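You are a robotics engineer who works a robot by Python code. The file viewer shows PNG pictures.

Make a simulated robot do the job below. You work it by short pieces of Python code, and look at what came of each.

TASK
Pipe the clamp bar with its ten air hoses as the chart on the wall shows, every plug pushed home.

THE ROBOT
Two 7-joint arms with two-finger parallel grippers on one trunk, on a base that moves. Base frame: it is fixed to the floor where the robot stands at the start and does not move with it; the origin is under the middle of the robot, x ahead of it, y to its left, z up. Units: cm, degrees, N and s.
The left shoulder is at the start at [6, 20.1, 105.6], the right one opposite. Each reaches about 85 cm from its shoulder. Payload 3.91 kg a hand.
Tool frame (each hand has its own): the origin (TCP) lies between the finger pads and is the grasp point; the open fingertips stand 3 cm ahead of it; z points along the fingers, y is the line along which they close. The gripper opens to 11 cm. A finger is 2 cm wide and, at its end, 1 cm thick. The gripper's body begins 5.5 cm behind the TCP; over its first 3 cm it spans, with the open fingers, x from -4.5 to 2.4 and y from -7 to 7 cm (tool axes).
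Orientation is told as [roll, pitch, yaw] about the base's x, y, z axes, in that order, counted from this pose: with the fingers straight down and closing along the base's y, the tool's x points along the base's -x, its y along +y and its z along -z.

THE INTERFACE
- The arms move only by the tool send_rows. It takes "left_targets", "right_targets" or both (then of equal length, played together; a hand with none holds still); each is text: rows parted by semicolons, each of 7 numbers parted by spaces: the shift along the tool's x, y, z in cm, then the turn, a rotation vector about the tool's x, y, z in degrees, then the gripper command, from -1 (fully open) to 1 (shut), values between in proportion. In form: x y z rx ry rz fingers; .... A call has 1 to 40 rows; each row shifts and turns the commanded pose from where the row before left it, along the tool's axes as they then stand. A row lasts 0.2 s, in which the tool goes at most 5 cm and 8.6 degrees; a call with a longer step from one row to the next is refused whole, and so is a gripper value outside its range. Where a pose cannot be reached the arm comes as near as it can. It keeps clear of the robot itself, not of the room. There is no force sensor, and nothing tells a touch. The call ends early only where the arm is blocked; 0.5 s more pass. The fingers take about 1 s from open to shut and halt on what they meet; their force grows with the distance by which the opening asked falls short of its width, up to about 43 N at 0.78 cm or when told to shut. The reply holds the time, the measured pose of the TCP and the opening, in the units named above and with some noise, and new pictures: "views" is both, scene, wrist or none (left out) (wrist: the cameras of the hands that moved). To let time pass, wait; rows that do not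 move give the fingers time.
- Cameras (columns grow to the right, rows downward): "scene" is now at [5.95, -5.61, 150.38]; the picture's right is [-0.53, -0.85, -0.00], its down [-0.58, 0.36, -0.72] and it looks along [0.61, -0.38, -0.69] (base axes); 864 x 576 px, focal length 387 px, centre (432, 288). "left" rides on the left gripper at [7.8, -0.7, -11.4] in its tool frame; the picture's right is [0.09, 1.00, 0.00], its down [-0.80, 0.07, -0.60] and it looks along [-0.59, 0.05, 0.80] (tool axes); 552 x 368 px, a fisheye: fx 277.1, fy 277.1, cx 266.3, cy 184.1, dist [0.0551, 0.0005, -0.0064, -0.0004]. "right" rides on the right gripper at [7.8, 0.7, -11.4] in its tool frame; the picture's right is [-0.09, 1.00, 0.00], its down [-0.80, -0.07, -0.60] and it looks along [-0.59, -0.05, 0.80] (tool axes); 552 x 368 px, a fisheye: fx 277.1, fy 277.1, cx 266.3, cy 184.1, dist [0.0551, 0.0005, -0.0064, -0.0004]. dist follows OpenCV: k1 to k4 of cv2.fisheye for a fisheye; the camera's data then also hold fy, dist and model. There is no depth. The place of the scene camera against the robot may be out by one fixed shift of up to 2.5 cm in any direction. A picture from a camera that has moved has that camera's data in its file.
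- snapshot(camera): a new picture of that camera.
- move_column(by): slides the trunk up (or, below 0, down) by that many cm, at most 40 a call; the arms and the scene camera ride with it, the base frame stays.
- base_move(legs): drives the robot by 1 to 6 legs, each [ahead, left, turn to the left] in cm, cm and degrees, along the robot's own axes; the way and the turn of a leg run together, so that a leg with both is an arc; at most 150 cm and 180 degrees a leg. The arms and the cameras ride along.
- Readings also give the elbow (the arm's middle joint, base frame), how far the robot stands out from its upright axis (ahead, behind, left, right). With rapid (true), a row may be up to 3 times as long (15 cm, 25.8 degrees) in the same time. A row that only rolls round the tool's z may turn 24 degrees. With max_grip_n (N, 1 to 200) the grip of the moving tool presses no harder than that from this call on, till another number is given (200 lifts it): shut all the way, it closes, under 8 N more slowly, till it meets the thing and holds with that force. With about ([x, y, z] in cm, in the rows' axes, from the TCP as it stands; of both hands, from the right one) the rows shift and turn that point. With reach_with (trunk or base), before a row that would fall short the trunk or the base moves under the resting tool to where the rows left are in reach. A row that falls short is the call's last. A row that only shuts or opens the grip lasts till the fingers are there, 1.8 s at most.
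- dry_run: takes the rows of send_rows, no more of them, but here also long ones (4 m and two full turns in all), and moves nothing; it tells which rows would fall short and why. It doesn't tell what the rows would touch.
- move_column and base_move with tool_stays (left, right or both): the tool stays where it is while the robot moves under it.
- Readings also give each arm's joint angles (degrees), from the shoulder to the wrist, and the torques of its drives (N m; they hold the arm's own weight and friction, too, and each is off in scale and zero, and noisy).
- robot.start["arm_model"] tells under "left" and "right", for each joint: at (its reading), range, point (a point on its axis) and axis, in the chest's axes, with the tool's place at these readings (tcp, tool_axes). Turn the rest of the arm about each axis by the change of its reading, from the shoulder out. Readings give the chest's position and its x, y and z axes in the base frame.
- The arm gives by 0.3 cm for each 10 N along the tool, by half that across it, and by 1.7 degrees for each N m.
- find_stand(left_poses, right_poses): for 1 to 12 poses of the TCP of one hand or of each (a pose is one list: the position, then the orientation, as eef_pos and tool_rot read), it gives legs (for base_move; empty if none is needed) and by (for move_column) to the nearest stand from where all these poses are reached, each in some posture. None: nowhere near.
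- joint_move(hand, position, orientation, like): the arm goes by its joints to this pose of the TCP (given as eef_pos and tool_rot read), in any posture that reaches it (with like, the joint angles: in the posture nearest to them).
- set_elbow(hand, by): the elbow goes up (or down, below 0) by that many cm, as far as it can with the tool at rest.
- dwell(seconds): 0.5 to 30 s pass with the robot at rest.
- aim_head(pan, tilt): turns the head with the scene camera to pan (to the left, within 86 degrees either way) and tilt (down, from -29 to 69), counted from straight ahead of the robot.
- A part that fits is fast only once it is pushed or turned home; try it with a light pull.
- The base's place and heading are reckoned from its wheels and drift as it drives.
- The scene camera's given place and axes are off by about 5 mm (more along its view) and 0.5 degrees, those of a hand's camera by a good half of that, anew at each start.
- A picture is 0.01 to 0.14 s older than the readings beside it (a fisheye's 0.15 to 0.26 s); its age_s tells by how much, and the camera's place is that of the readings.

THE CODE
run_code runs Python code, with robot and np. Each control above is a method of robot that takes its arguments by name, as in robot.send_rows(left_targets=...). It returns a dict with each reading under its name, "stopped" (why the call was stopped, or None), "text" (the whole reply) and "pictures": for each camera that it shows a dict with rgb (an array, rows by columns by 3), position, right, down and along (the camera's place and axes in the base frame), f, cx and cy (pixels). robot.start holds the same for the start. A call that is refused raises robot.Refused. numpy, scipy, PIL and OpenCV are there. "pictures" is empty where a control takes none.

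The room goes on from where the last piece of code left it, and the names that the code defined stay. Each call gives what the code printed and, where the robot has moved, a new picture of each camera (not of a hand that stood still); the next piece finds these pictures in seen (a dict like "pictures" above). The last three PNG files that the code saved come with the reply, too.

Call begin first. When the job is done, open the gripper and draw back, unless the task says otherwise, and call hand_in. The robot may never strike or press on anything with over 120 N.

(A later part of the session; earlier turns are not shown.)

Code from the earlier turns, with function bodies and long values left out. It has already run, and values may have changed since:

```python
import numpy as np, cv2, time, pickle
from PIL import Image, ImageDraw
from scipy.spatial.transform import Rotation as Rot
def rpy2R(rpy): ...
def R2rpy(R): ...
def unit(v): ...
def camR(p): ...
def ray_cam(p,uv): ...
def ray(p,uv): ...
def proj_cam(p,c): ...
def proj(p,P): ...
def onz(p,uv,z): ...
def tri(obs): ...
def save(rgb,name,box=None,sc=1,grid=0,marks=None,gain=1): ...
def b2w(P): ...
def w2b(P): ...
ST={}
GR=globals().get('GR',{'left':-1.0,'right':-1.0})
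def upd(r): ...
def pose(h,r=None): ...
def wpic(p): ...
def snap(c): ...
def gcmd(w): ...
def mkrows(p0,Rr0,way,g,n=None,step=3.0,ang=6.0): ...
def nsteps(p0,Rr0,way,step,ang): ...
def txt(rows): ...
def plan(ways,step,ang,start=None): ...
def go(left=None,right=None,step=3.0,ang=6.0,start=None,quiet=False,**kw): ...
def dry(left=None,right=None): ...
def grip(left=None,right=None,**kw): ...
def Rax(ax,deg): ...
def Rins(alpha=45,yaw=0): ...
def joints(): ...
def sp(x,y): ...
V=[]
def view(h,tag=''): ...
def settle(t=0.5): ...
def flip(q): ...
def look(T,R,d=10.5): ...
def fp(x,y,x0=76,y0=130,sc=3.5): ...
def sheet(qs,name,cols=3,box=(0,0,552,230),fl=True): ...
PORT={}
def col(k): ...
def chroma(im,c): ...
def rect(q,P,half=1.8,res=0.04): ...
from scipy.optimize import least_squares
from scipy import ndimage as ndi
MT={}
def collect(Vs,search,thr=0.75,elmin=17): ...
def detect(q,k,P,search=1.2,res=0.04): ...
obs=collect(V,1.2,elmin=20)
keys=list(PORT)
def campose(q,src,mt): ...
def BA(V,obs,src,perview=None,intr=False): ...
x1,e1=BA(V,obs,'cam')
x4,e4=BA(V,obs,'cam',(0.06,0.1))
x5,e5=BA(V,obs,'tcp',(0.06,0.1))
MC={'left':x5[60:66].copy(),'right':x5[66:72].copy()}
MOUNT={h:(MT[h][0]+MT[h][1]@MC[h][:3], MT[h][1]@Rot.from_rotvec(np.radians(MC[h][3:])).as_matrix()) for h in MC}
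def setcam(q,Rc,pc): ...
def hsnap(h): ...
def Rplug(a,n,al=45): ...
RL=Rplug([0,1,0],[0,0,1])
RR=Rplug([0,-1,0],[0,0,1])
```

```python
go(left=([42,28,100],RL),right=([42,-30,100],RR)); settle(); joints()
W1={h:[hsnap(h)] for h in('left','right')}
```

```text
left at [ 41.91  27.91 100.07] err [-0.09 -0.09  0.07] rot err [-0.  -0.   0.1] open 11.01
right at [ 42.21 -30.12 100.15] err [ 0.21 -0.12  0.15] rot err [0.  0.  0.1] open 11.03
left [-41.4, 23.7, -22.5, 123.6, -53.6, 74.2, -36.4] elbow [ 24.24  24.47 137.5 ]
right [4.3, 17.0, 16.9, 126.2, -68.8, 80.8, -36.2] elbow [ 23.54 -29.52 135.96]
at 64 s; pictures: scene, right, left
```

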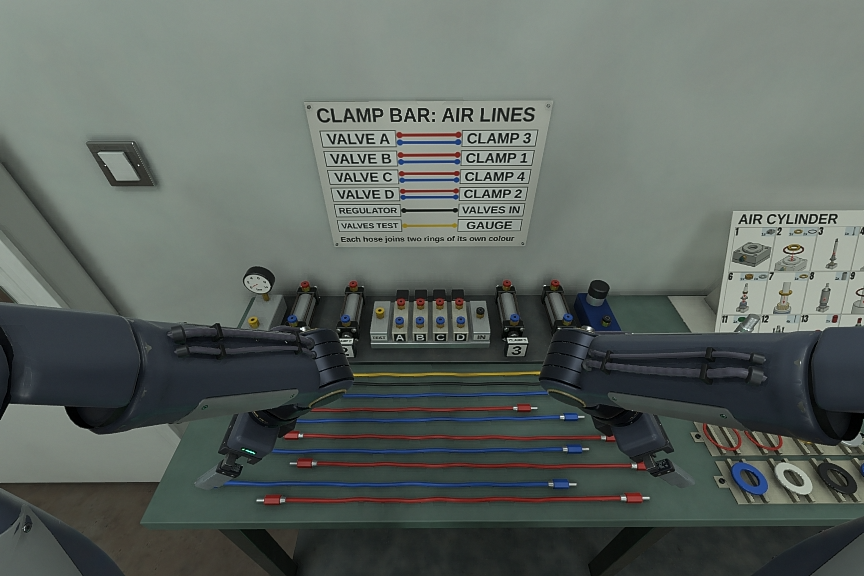

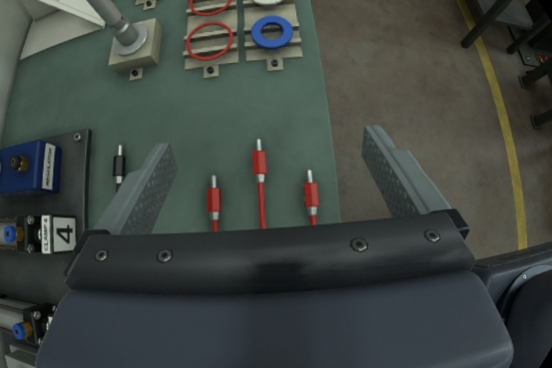

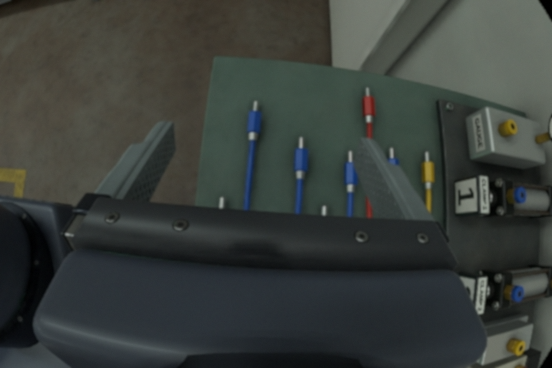

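```python
print(onz(W1['left'][0],(221.5,197),85),onz(W1['right'][0],(310,169),85),onz(W1['right'][0],(311,195),85))
for dx,dy,z in [(4,0,93),(-4,0,93),(0,-3,93),(0,0,91)]:
    go(left=([38+dx,23+dy,z],RL),right=([38+dx,-27.5-dy,z],RR),quiet=True); settle()
    for h in W1: W1[h].append(hsnap(h))
joints()
sheet(W1['left'][1:]+W1['right'][1:],'a.png',cols=4,box=(130,20,410,240),fl=False)
save(W1['left'][-1],'b.png',(150,60,400,230),5,grid=10,gain=1.4)
save(W1['right'][-1],'c.png',(150,60,400,230),5,grid=10,gain=1.4)
```

```text
[38.22 27.66 85.  ] [ 38.39 -33.32  85.  ] [ 38.53 -30.6   85.  ]
left [-43.5, 41.1, -17.5, 129.8, -51.4, 61.6, -16.7] elbow [ 30.01  16.55 134.65]
right [1.6, 32.9, 14.6, 135.8, -76.6, 75.5, -10.4] elbow [ 31.99 -28.2  132.01]
at 71 s; pictures: scene, right, left, a.png, b.png, c.png
```

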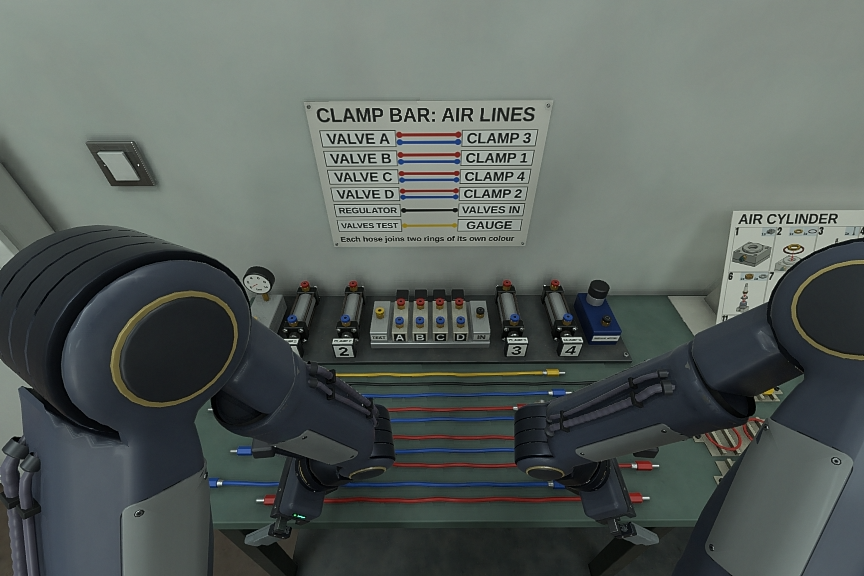

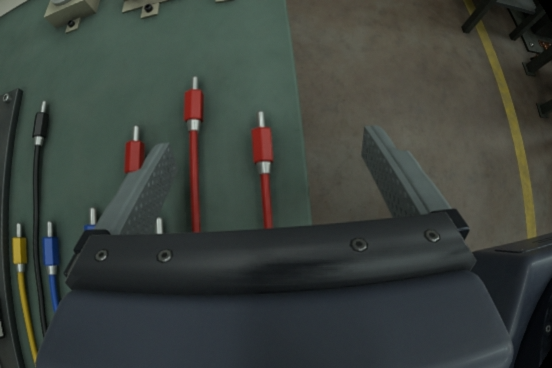

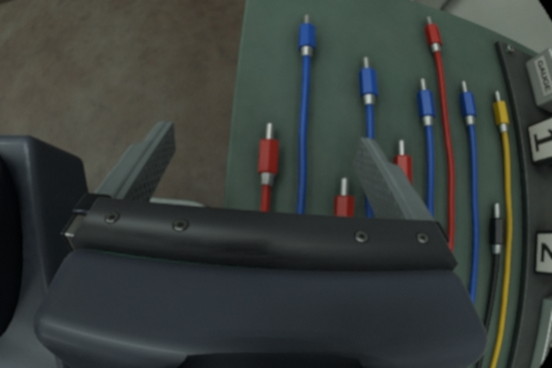

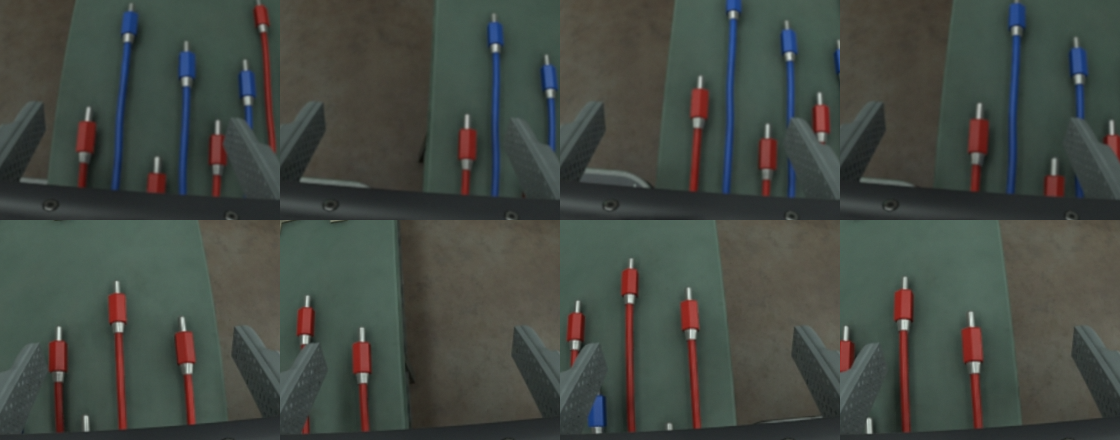

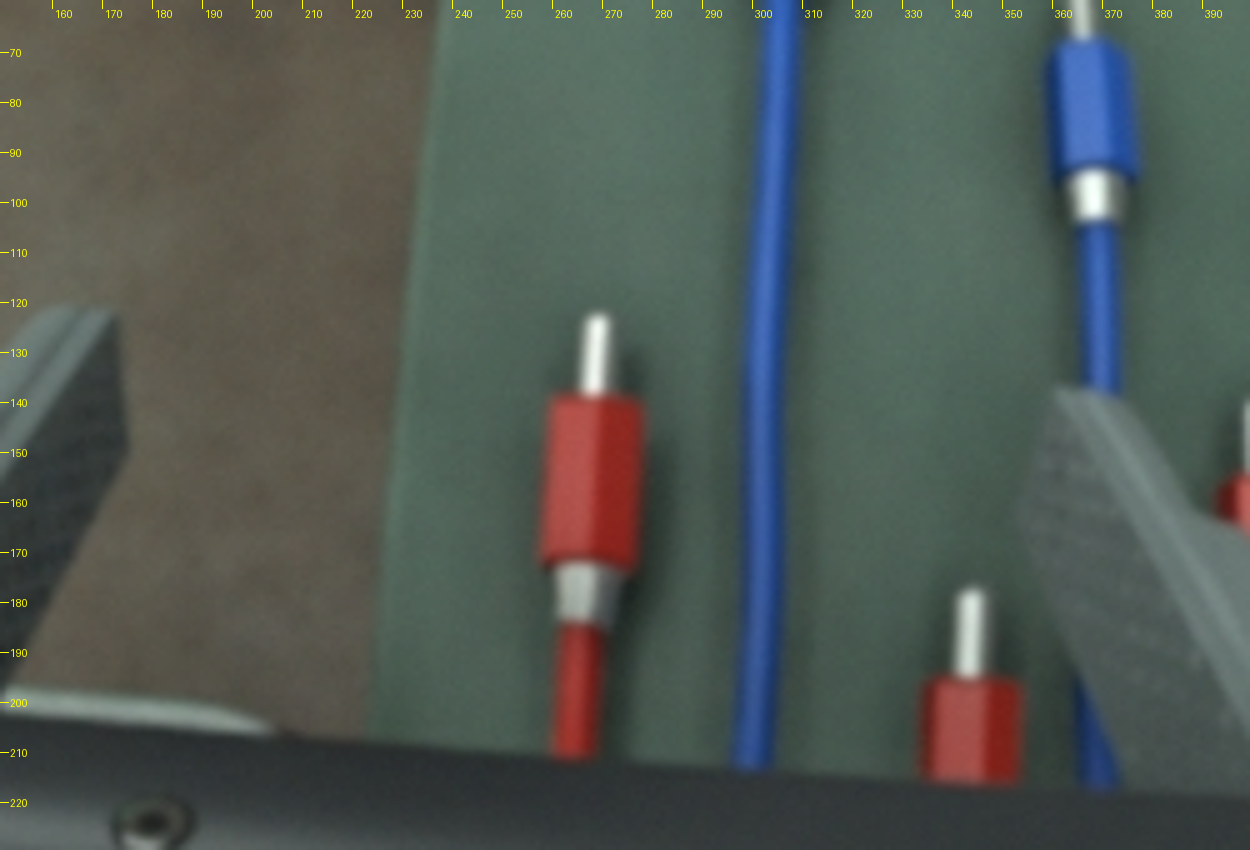

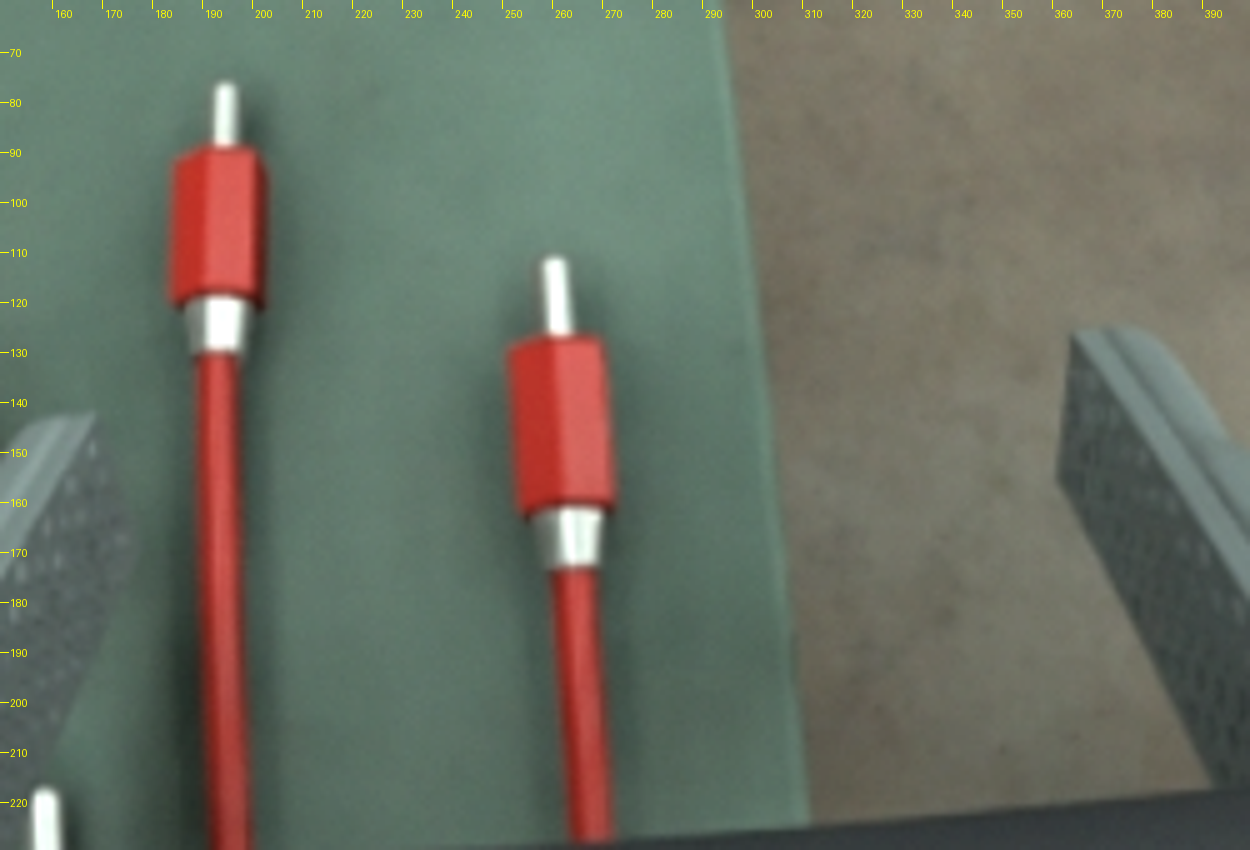

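```python
def strip(q,P,a,s0=-6.0,s1=1.5,w=1.6,res=0.03):
    v=unit(P-1.8*a-q['position']); t=unit(np.cross(a,v))
    S=np.arange(s0,s1+1e-6,res); T=np.arange(-w,w+1e-6,res)
    X=P+S[:,None,None]*a+T[None,:,None]*t
    uv=proj(q,X).astype(np.float32)
    return cv2.remap(q['rgb'],uv[...,0],uv[...,1],cv2.INTER_CUBIC).astype(np.float32),S,T,t
def cross(x,y,lev,i0,dirn):
    i=i0
    while 0<i<len(x)-1 and y[i+dirn]>lev: i+=dirn
    if not 0<=i+dirn<len(x): return np.nan
    return x[i]+(x[i+dirn]-x[i])*(y[i]-lev)/(y[i]-y[i+dirn]+1e-9)
def pinfeat(q,P,a,w=0.9,ds=0.9):
    # returns image points of pin tip and pin middle
    im,S,T,t=strip(q,P,a,-1.3-ds,ds+0.3,w)
    g=im.min(2); gs=ndi.uniform_filter(g,(30,9))
    m=(S>-0.65-ds)&(S<-0.65+ds)
    i,j=np.unravel_index(np.argmax(gs*m[:,None]),gs.shape)
    prof=g[max(0,i-8):i+9].mean(0); lev=(prof[j]+np.percentile(prof,25))/2
    t0,t1=cross(T,prof,lev,j,-1),cross(T,prof,lev,j,1); tc=(t0+t1)/2
    jj=int(np.argmin(abs(T-tc))); pr=g[:,max(0,jj-3):jj+4].mean(1); lev=(pr[i]+np.median(pr[-8:]))/2
    se=cross(S,pr,lev,i,1); sb=cross(S,pr,lev,i,-1)
    return proj(q,P+se*a+tc*t),dict(se=se,sb=sb,tc=tc,w=t1-t0,peak=pr[i])
def sleevefeat(q,P,a,c):
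    im,S,T,t=strip(q,P,a,-5.5,0.5,1.4); ch=chroma(im,c)
    i=int(np.argmin(abs(S+2.5))); j=len(T)//2; out=[]
    for s in(-1.9,-2.5,-3.1):
        ii=int(np.argmin(abs(S-s))); prof=ch[ii-6:ii+7].mean(0); bg=np.median(np.r_[prof[:8],prof[-8:]])
        la=(prof[j-15:j-8].mean()+bg)/2; lb=(prof[j+9:j+16].mean()+bg)/2
        out.append((cross(T,prof,la,j,-1),cross(T,prof,lb,j,1)))
    pr=ch[:,j-3:j+4].mean(1); lev=pr[i]/2
    return np.array(out),cross(S,pr,lev,i,1),cross(S,pr,lev,i,-1)
for h,P0,a in(('left',[38.2,27.6,85],[0,1,0]),('right',[38.4,-33.3,85],[0,-1,0])):
    P0=np.array(P0,float); a=np.array(a,float)
    for it in range(2):
        o=[]
        for q in W1[h][1:]:
            uv,d=pinfeat(q,P0,a); o.append((q,uv))
            if it: print({k:round(float(v),2) for k,v in d.items()}, sleevefeat(q,P0,a,'r')[0].ravel(),np.array(sleevefeat(q,P0,a,'r')[1:]))
        P0,res=tri(o); print(h,P0,res)
```

```text
left [38.36 27.77 85.56] [array([0.4, 0.1]), array([-0.1, -0.1]), array([ 0.1, -0.8]), array([-0.4,  0.9])]
{'se': 0.0, 'sb': -1.17, 'tc': 0.03, 'w': 0.33, 'peak': 158.57} [-0.73  0.65 -0.75  0.66 -0.74  0.64] [-1.2  -3.63]
{'se': -0.01, 'sb': -1.23, 'tc': -0.01, 'w': 0.33, 'peak': 160.14} [-0.79  0.61 -0.8   0.61 -0.8   0.61] [-1.27 -3.7 ]
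{'se': -0.08, 'sb': -1.19, 'tc': -0.0, 'w': 0.31, 'peak': 171.14} [-0.76  0.61 -0.77  0.61 -0.77  0.61] [-1.24 -3.65]
{'se': 0.07, 'sb': -1.14, 'tc': -0.02, 'w': 0.32, 'peak': 159.43} [-0.8   0.59 -0.81  0.59 -0.81  0.58] [-1.18 -3.62]
left [38.36 27.77 85.56] [array([0.4, 0.1]), array([-0.1, -0.1]), array([ 0.1, -0.8]), array([-0.4,  0.9])]
right [ 38.46 -33.16  85.8 ] [array([-0.1,  1. ]), array([-0.6, -0.5]), array([-0.5,  1.1]), array([ 1.3, -1.8])]
{'se': 0.08, 'sb': -1.08, 'tc': -0.01, 'w': 0.31, 'peak': 174.86} [-0.65  0.7  -0.65  0.71 -0.66  0.7 ] [-1.12 -3.55]
{'se': -0.04, 'sb': -1.23, 'tc': -0.05, 'w': 0.33, 'peak': 173.0} [-0.66  0.71 -0.67  0.71 -0.68  0.71] [-1.25 -3.67]
{'se': 0.1, 'sb': -0.99, 'tc': -0.05, 'w': 0.26, 'peak': 184.57} [-0.66  0.67 -0.67  0.67 -0.67  0.68] [-1.04 -3.44]
{'se': -0.13, 'sb': -1.26, 'tc': 0.1, 'w': 0.27, 'peak': 192.43} [-0.51  0.83 -0.51  0.83 -0.51  0.83] [-1.3 -3.7]
right [ 38.46 -33.16  85.8 ] [array([-0.1,  1. ]), array([-0.6, -0.5]), array([-0.5,  1.1]), array([ 1.3, -1.8])]
at 71 s; pictures: none, as the robot has not moved
```

```python
def tray(q,uv):
    t,Rm=MOUNT[q['cam']]; return t,ray_cam(q,uv)@Rm.T
def ony(q,uv,y):
    t,d=tray(q,uv); return t+d*((y-t[1])/d[...,1])[...,None]
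def tproj(q,Pt):
    t,Rm=MOUNT[q['cam']]; return proj_cam(q,(np.asarray(Pt,float)-t)@Rm)
ql,qr=W1['left'][-1],W1['right'][-1]
print(ony(ql,np.array([(173,122),(175.5,149)]),-5.5),ony(ql,np.array([(360.5,137),(353,165)]),5.5))
print(ony(qr,np.array([(168.5,142),(177,168)]),-5.5),ony(qr,np.array([(364,125.5),(361,155)]),5.5))
for i in range(6):
    settle(); q=hsnap('right'); print(q['tcp'],q['raw'][1],ST['right_tool_rot'],pinfeat(q,P0,a)[0],b2w(ST['chest position']))
```

```text
[[ 0.92 -5.5   2.93]
 [-0.91 -5.5   2.93]] [[ 1.19  5.5   2.45]
 [-0.69  5.5   2.33]]
[[ 1.1  -5.5   2.76]
 [-0.73 -5.5   2.81]] [[ 1.18  5.5   2.6 ]
 [-0.72  5.5   2.61]]
[ 38.22 -27.37  90.84] [ 37.49 -24.81 104.56] [-0.4, 45.2, 69.5] [260.41 111.38] [  8.     2.14 105.54]
[ 38.22 -27.37  90.84] [ 37.49 -24.81 104.56] [-0.4, 45.2, 69.5] [260.41 111.44] [  8.     2.14 105.54]
[ 38.22 -27.37  90.84] [ 37.49 -24.81 104.56] [-0.4, 45.2, 69.5] [260.4  111.41] [  8.     2.14 105.54]
[ 38.22 -27.37  90.84] [ 37.49 -24.81 104.55] [-0.4, 45.2, 69.5] [260.41 111.43] [  8.     2.14 105.54]
[ 38.22 -27.37  90.84] [ 37.49 -24.81 104.55] [-0.4, 45.2, 69.5] [260.41 111.41] [  8.     2.14 105.54]
[ 38.22 -27.37  90.84] [ 37.49 -24.81 104.55] [-0.4, 45.2, 69.5] [260.41 111.39] [  8.     2.14 105.54]
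at 74 s; pictures: scene
```

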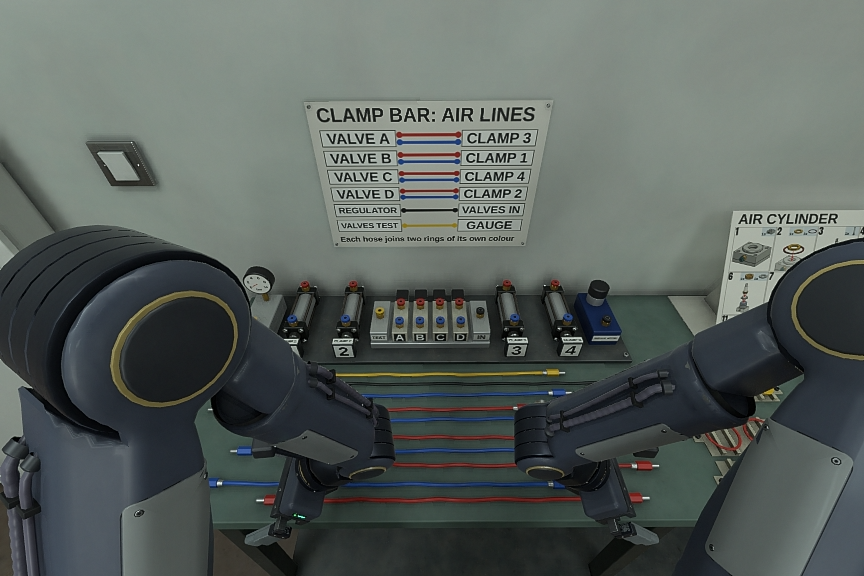

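```python
AL=45; SA,CA=np.sin(np.radians(AL)),np.cos(np.radians(AL))
AT=np.array([SA,0,CA]); NT=np.array([CA,0,-SA])
TIP0=4.1*AT-2.28*NT
ZP=85.7
YC={'left':0.10,'right':0.035}
def pickpose(h,tip,a,up=0):
    R=Rplug(a,[0,0,1],AL); return (np.array([tip[0],tip[1],ZP+up])-R@(TIP0+np.array([0,YC[h],0])),R)
tipL=np.array([38.36,27.77,ZP]); tipR=np.array([38.46,-33.18,ZP])
print(grip(left=2.4,right=2.4,max_grip_n=200))
go(left=pickpose('left',tipL,[0,1,0],2.0),right=pickpose('right',tipR,[0,-1,0],2.0),step=1.5); settle()
ql,qr=hsnap('left'),hsnap('right')
def pair(ql,qr,name='a.png',box=(186,50,346,230),sc=4.5,gain=1.4,ml=None,mr=None,fl=False):
    A=save(ql,None,box,sc,grid=0 if fl else 10,gain=gain,marks=ml);B=save(qr,None,box,sc,grid=0 if fl else 10,gain=gain,marks=mr)
    if fl: A=A.rotate(180);B=B.rotate(180)
    Image.fromarray(np.hstack([np.array(A),np.array(B)])).save(name)
def fm(q,w): 
    y=YC[q['cam']]; return list(tproj(q,np.array([[sx*.95,y+sy*w/2,3] for sx in(-1,1) for sy in(-1,1)])))
pair(ql,qr,ml=fm(ql,2.4)+[proj(ql,tipL)],mr=fm(qr,2.4)+[proj(qr,tipR)])
```

```text
(2.36, 2.4)
left at [38.37 23.68 90.02] err [0.11 0.01 0.04] rot err [-0.3  -0.28 -0.08] open 2.36
right at [ 38.38 -29.17  90.14] err [-0.11 -0.09  0.16] rot err [-0.1  -0.07 -0.13] open 2.4
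at 77 s; pictures: scene, right, left, a.png
```

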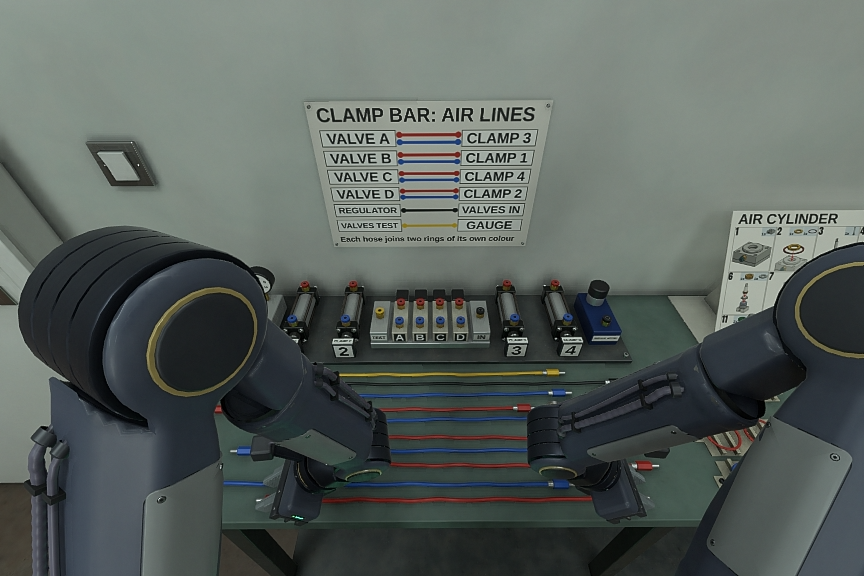

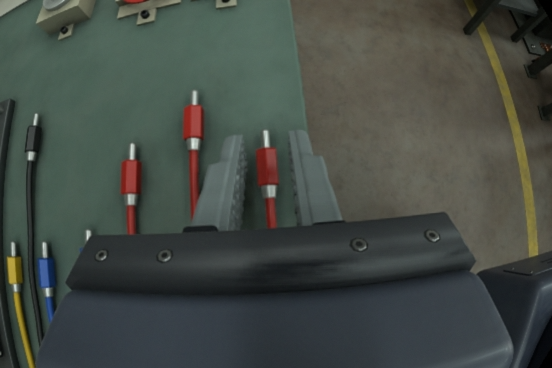

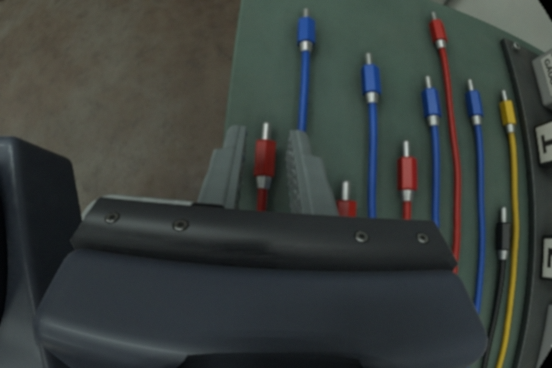

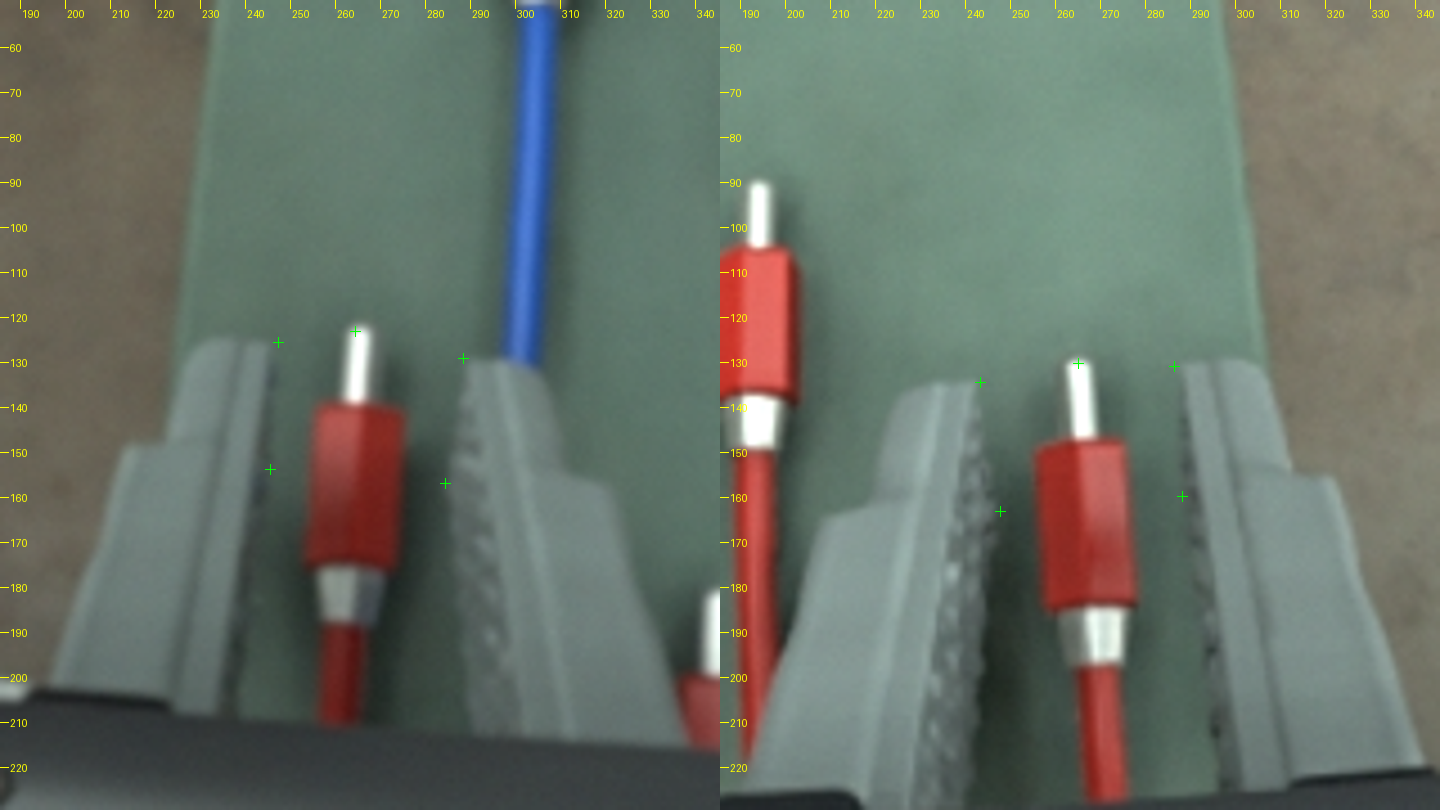

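```python
def torq(): return np.array(ST['left_joint torques']),np.array(ST['right_joint torques'])
for up in(0.5,0.0):
    go(left=pickpose('left',tipL,[0,1,0],up),right=pickpose('right',tipR,[0,-1,0],up),step=0.6); settle()
    ql,qr=hsnap('left'),hsnap('right'); print(torq())
    for q,tp,a in((ql,tipL,[0,1,0]),(qr,tipR,[0,-1,0])):
        uv,d=pinfeat(q,tp,np.array(a,float),w=0.6); X=onz(q,uv,ZP); Xt=q['R'].T@(X-q['tcp'])
        print(uv,X,'a,y,n',np.array([Xt@AT,Xt[1],Xt@NT]))
pair(ql,qr,ml=[tproj(ql,TIP0+[0,YC['left'],0])],mr=[tproj(qr,TIP0+[0,YC['right'],0])])
```

```text
left at [38.13 23.62 88.34] err [-0.13 -0.05 -0.14] rot err [ 0.4  -0.28 -0.18] open 2.36
right at [ 38.49 -28.94  88.43] err [-0.01  0.14 -0.05] rot err [-0.2  -0.07 -0.23] open 2.4
(array([-3.21, -9.54, -0.12, -1.37, -0.1 ,  0.91, -0.05]), array([-3.35, -9.98,  1.56, -0.96, -0.13,  0.87, -0.08]))
[270.25 113.86] [38.37 27.76 85.7 ] a,y,n [ 4.15  0.23 -2.65]
[264.67 118.5 ] [ 38.45 -33.1   85.7 ] a,y,n [ 4.16  0.02 -2.75]
left at [38.29 23.63 88.06] err [ 0.03 -0.04  0.08] rot err [-0.1   0.42  0.02] open 2.36
right at [ 38.55 -29.14  88.08] err [ 0.06 -0.06  0.1 ] rot err [ 0.4 -0.  -0.1] open 2.4
(array([-3.41, -9.09,  0.24, -0.72, -0.12,  0.91, -0.02]), array([ -3.44, -10.29,   1.44,  -1.04,  -0.15,   0.89,  -0.07]))
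[267.81 112.99] [38.31 27.71 85.7 ] a,y,n [ 4.07  0.06 -2.36]
[265.68 117.72] [ 38.44 -33.18  85.7 ] a,y,n [ 4.05  0.1  -2.38]
at 80 s; pictures: scene, right, left, a.png
```

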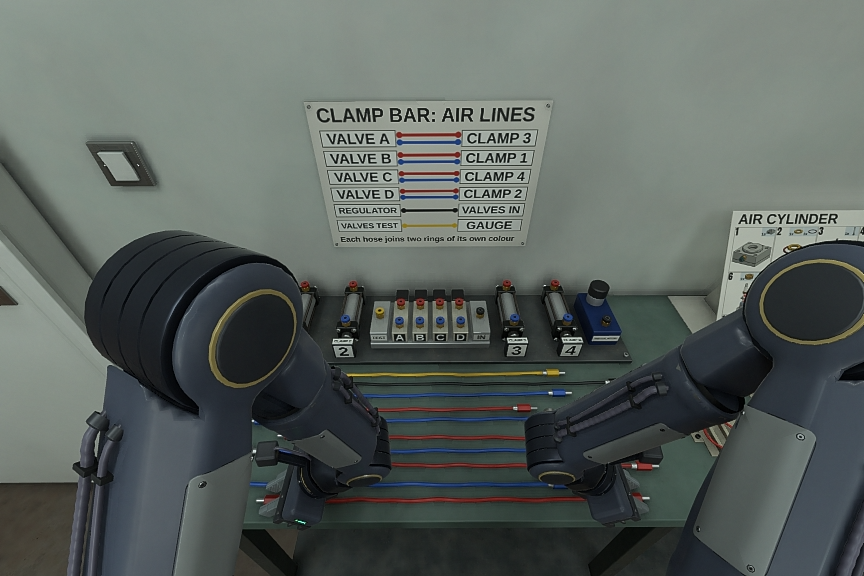

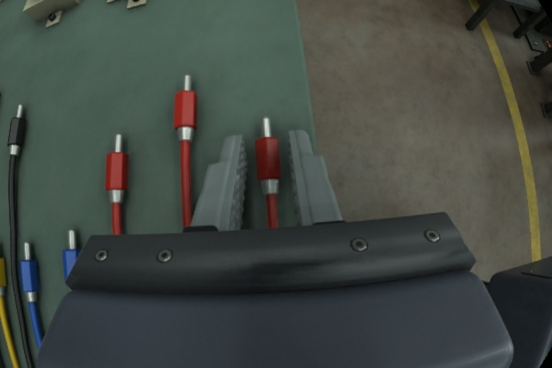

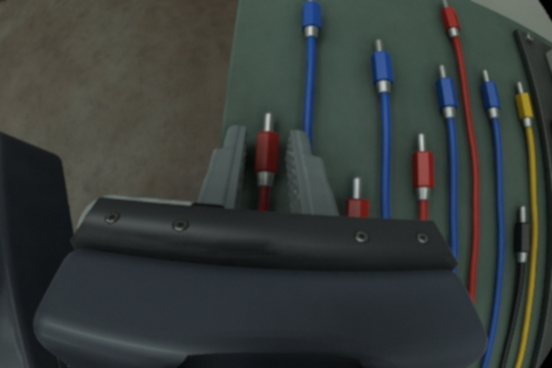

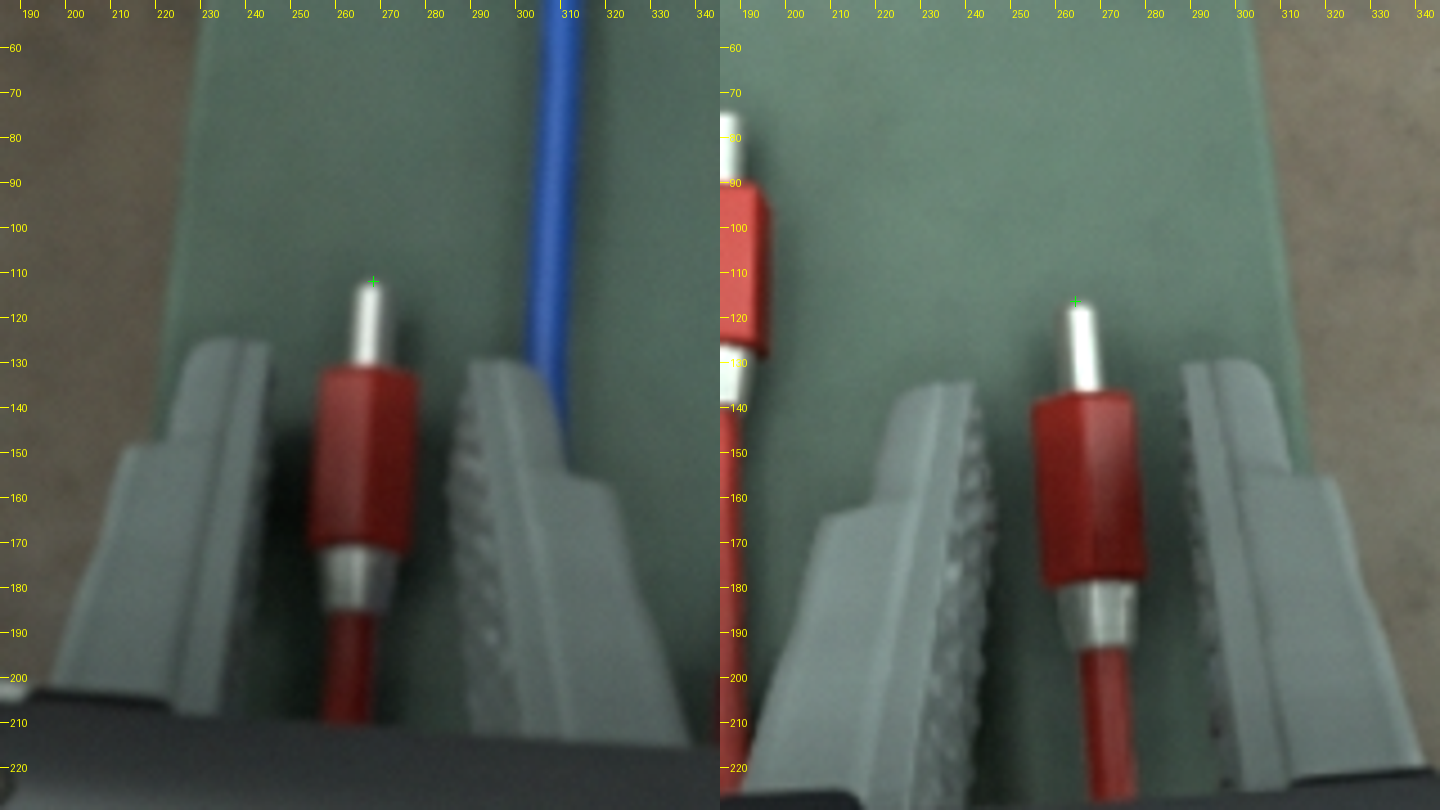

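```python
def rel(left=None,right=None,n=1,rl=None,rr=None,**kw):
    a={}
    for h,d,rv in(('left',left,rl),('right',right,rr)):
        if d is None: continue
        p,R=pose(h); R1=R if rv is None else Rot.from_rotvec(np.radians(rv)).as_matrix()@R
        a[h+'_targets']=txt(mkrows(p,R,[(p+np.array(d,float),R1)],GR[h],n=[n]))
    r=upd(robot.send_rows(**a,**kw))
    if r['stopped']: print('STOPPED',r['stopped'])
    return r
t0=torq(); done={'left':False,'right':False}; cnt={'left':0,'right':0}
for i in range(6):
    a={h:[0,0,-0.1] for h in done if not done[h]}
    if not a: break
    rel(**a); t=torq()
    for j,h in enumerate(done):
        if h in a: cnt[h]+=1
        if np.linalg.norm((t[j]-t0[j])[4:6])>0.2: done[h]=True
    print(pose('left')[0],t[0]-t0[0],pose('right')[0],t[1]-t0[1])
print(cnt)
```

```text
[38.28 23.73 87.96] [ 0.08  0.18  0.04  0.02 -0.02 -0.02  0.  ] [ 38.53 -29.11  87.86] [-0.42  0.63  0.08 -0.17 -0.04  0.06  0.03]
[38.31 23.63 87.98] [-0.3   0.24  0.3  -0.68  0.08 -0.06  0.03] [ 38.55 -29.11  87.85] [-0.01  0.8  -0.08  0.2   0.21 -0.15 -0.03]
[38.31 23.61 87.97] [ 0.21  0.92  0.13  0.23  0.15 -0.55 -0.02] [ 38.54 -29.11  87.85] [ 0.17  1.1  -0.05  0.38  0.16 -0.12  0.01]
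{'left': 3, 'right': 2}
at 81 s; pictures: scene
```

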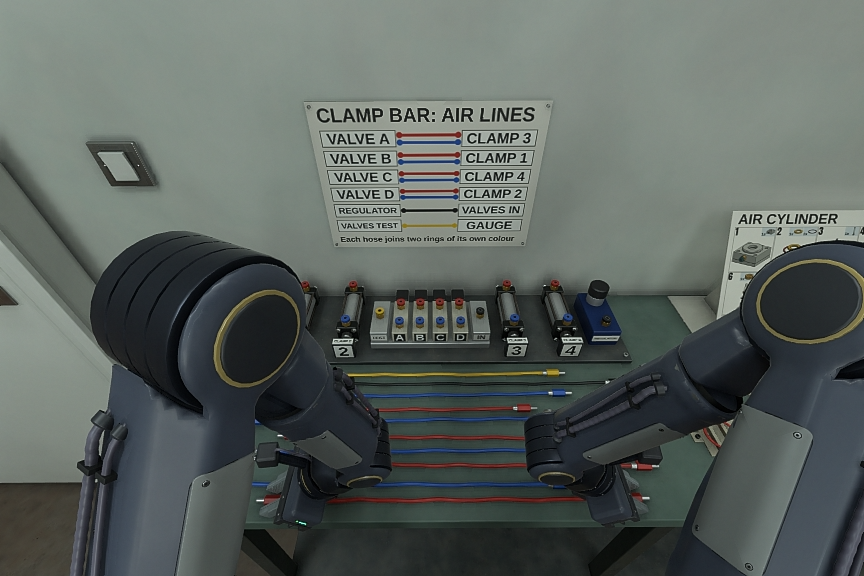

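```python
rel(left=[0,0,0.2],right=[0,0,0.13]); settle(); print(torq(),pose('left')[0],pose('right')[0])
pre={h:hsnap(h) for h in('left','right')}
print(grip(left=0,right=0)); settle()
ql,qr=hsnap('left'),hsnap('right'); print(torq(),ST['left_opening'],ST['right_opening'])
post={'left':ql,'right':qr}
pair(ql,qr,ml=[tproj(ql,TIP0+[0,YC['left'],0])],mr=[tproj(qr,TIP0+[0,YC['right'],0])])
```

```text
(array([-2.99, -9.24,  0.18, -1.08, -0.07,  0.86, -0.05]), array([-3.72, -9.8 ,  1.57, -0.95, -0.12,  0.87, -0.07])) [38.29 23.66 88.03] [ 38.53 -29.16  87.88]
(1.36, 1.37)
(array([-3.21, -9.05,  0.49, -0.95, -0.06,  0.8 , -0.01]), array([ -3.4 , -10.06,   1.69,  -0.97,  -0.16,   0.85,  -0.06])) 1.36 1.37
at 84 s; pictures: scene, right, left, a.png
```

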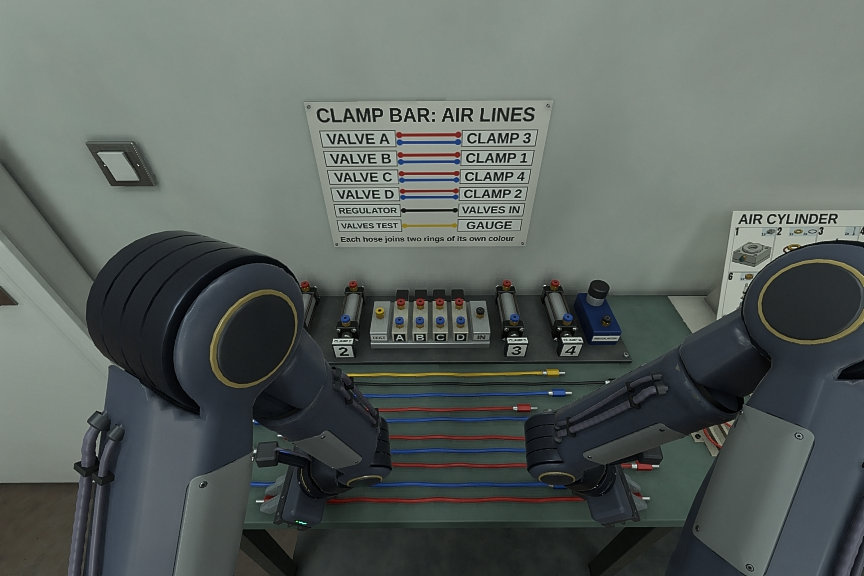

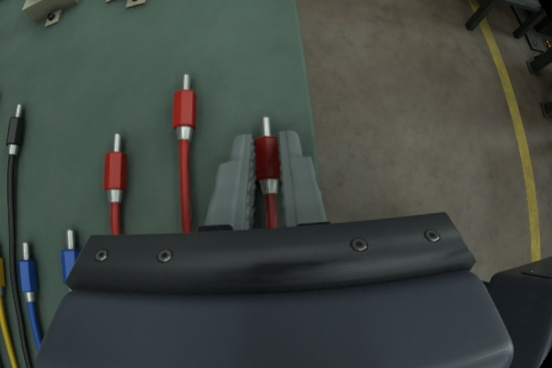

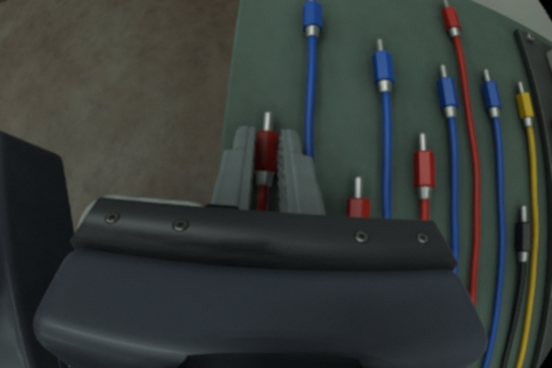

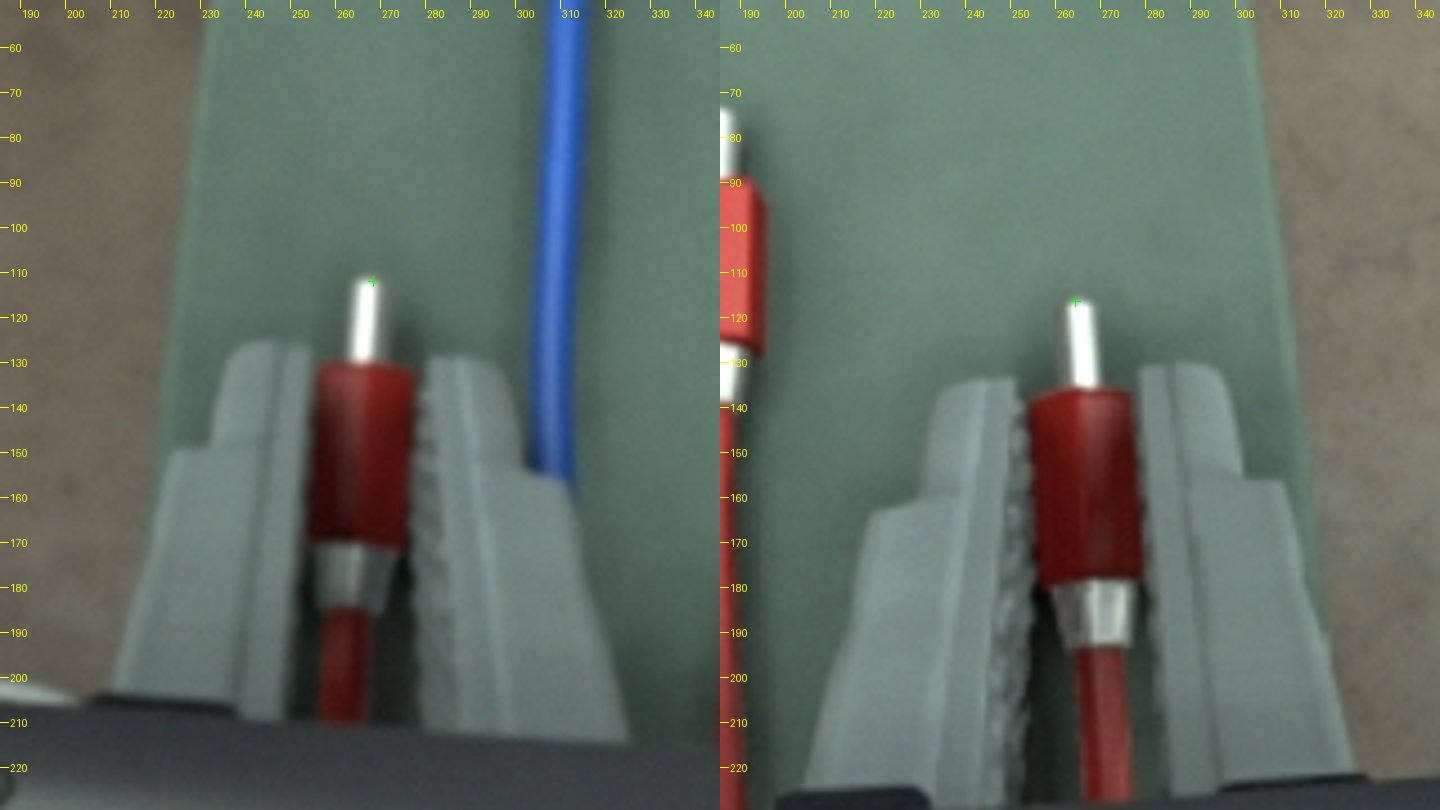

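```python
GP=1.65*AT-2.28*NT
def archpose(h,G,th,psi):
    s=1 if h=='left' else -1; t,p=np.radians(th),np.radians(psi)
    a=np.array([0,s*np.cos(t),-np.sin(t)]); n0=np.array([0,s*np.sin(t),np.cos(t)])
    R=Rplug(a,np.cos(p)*n0+np.sin(p)*np.array([-1.,0,0]),AL)
    return (np.array(G,float)-R@GP,R)
def gpt(h):
    p,R=pose(h); return p+R@GP
def chord(th,L0): 
    t=np.radians(max(th,1e-3)); return (L0-5)*np.sin(t)/t+5*np.cos(t)
gl,gr=gpt('left'),gpt('right'); LH=gl[1]-gr[1]; yc=(gl[1]+gr[1])/2; print(gl,gr,LH)
def both(x,yc,z,c,th,psi): return archpose('left',[x,yc+c/2,z],th,psi),archpose('right',[x,yc-c/2,z],th,psi)
def gob(lst,**kw): return go(left=[l[0] for l in lst],right=[l[1] for l in lst],**kw)
gob([both(38.4,yc,88.5,LH-0.6,0,0),both(39,yc,93,LH-1.5,10,0)],step=1.5)
settle(); print(torq())
s1=snap('scene')
gob([both(41,yc+1,96,chord(25,LH)-1,25,10),both(44,yc+2,99,chord(45,LH)-1,45,25)],step=2,ang=5); settle(); print(torq()); joints()
save(s1,'a.png',(130,280,730,576),2.4)
```

```text
[38.3  25.3  85.65] [ 38.52 -30.75  85.62] 56.044363753750915
left at [38.77 23.39 95.5 ] err [-0.23  0.07 -0.03] rot err [ 0.4  -0.33 -0.23] open 1.36
right at [ 39.05 -28.87  95.57] err [ 0.05 -0.1   0.04] rot err [-0.3   0.16 -0.02] open 1.37
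(array([-2.74, -6.07,  1.03, -3.41, -0.26,  0.66,  0.01]), array([-2.76, -7.07,  1.96, -3.47, -0.39,  0.69, -0.05]))
left at [ 43.18  23.93 101.81] err [0.14 0.11 0.18] rot err [-0.43 -0.02  0.29] open 1.36
right at [ 42.96 -25.27 101.67] err [-0.07 -0.01  0.04] rot err [ 0.43 -0.34  0.2 ] open 1.37
(array([-1.84, -1.72,  1.99, -5.69, -0.08, -0.31, -0.02]), array([-1.62, -4.44,  1.88, -5.24, -0.16, -0.28, -0.06]))
left [-33.2, -2.5, -21.1, 129.2, -37.3, 45.8, -38.3] elbow [ 12.56  34.74 136.87]
right [14.5, -6.2, 11.7, 128.3, -29.5, 41.7, -58.6] elbow [ 10.74 -28.48 137.28]
at 89 s; pictures: scene, right, left, a.png
```

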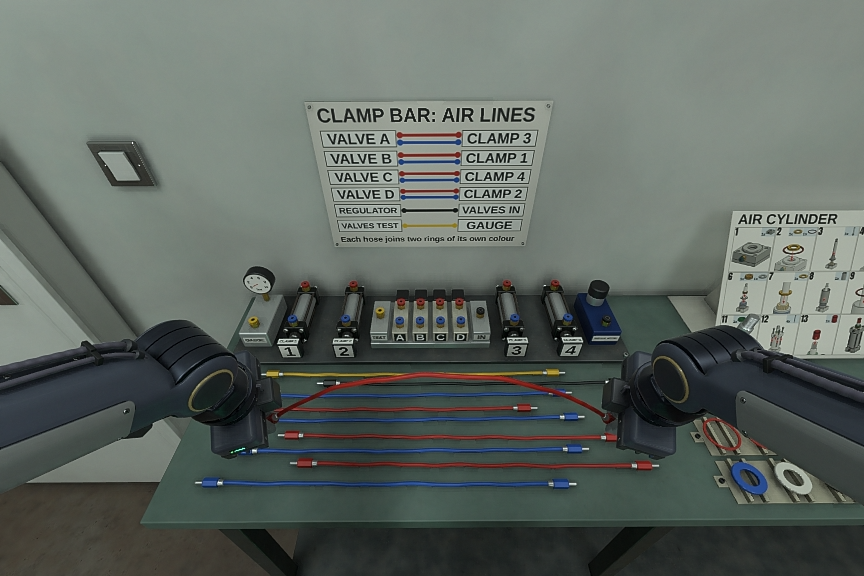

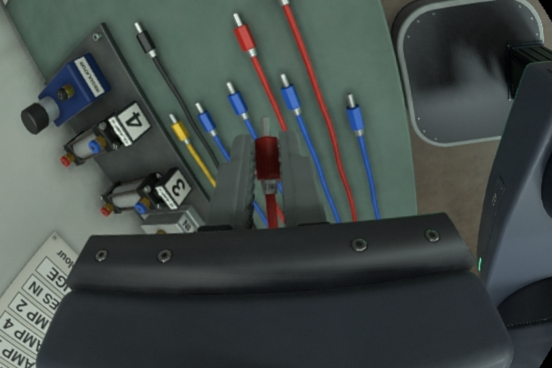

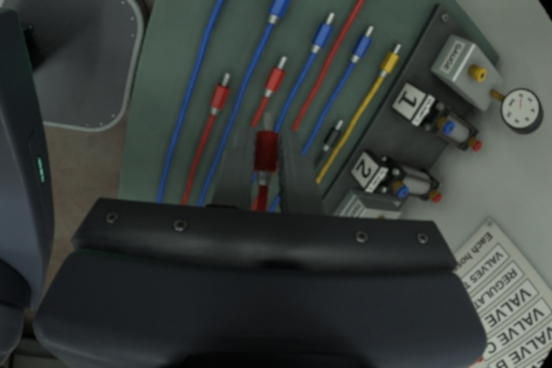

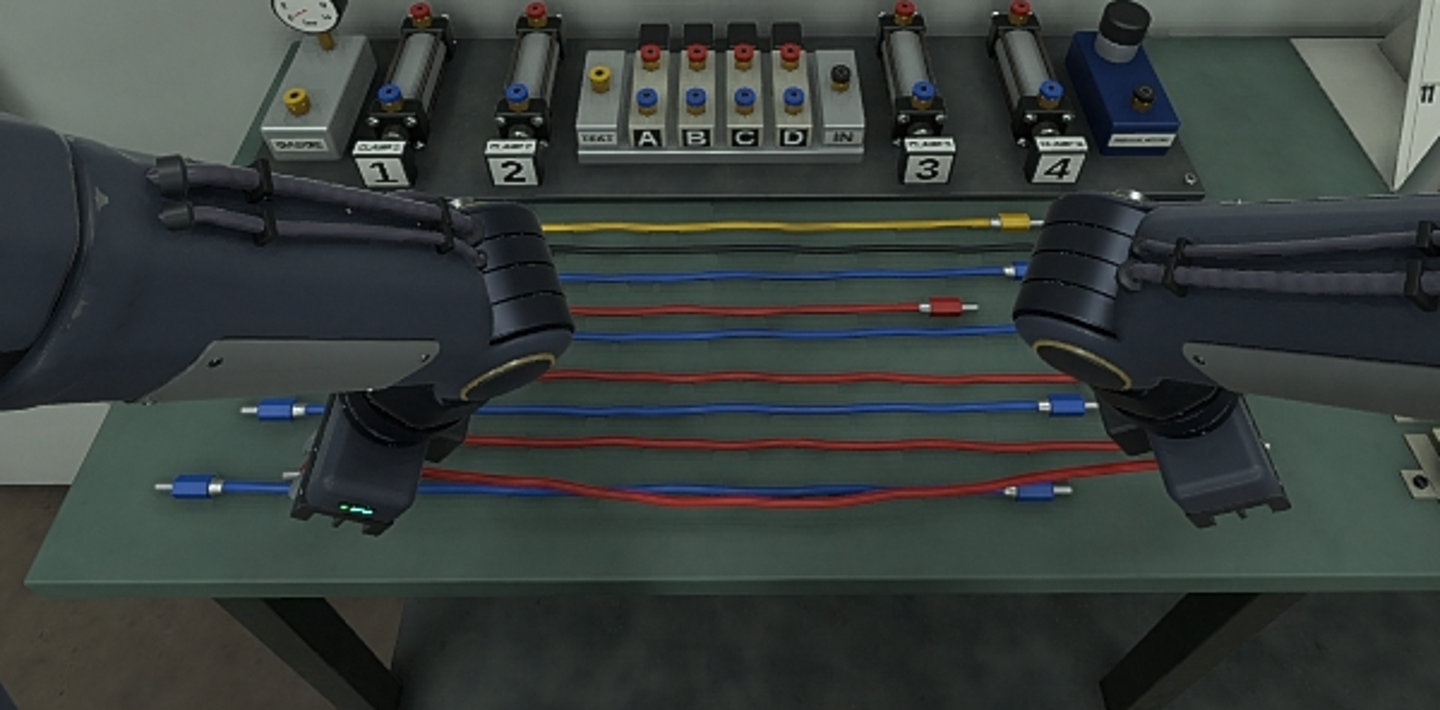

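```python
gob([both(49,-2,101,chord(68,LH)-2,68,48),both(56,-4.7,101,30,90,68),both(60,-4.7,99,24,90,68)],step=2,ang=5); settle(); print(torq()); joints()
ql,qr=hsnap('left'),hsnap('right')
pair(ql,qr,fl=True,gain=1.8)
```

```text
left at [ 57.83   8.26 100.52] err [-0.05  0.1  -0.13] rot err [ 0.23  0.01 -0.09] open 1.36
right at [ 58.   -17.58 100.54] err [ 0.12 -0.03 -0.11] rot err [-0.07  0.19  0.  ] open 1.37
(array([-3.49, -7.21,  0.52, -5.64,  0.07, -0.69,  0.02]), array([-3.25, -8.9 ,  2.24, -4.65,  0.  , -0.45, -0.06]))
left [-50.5, 28.4, -36.4, 119.1, -50.4, -2.2, 44.4] elbow [ 23.82  21.04 137.89]
right [4.6, 14.4, 2.0, 120.4, 18.9, 4.6, -50.6] elbow [ 22.02 -30.03 136.28]
at 94 s; pictures: scene, right, left, a.png
```

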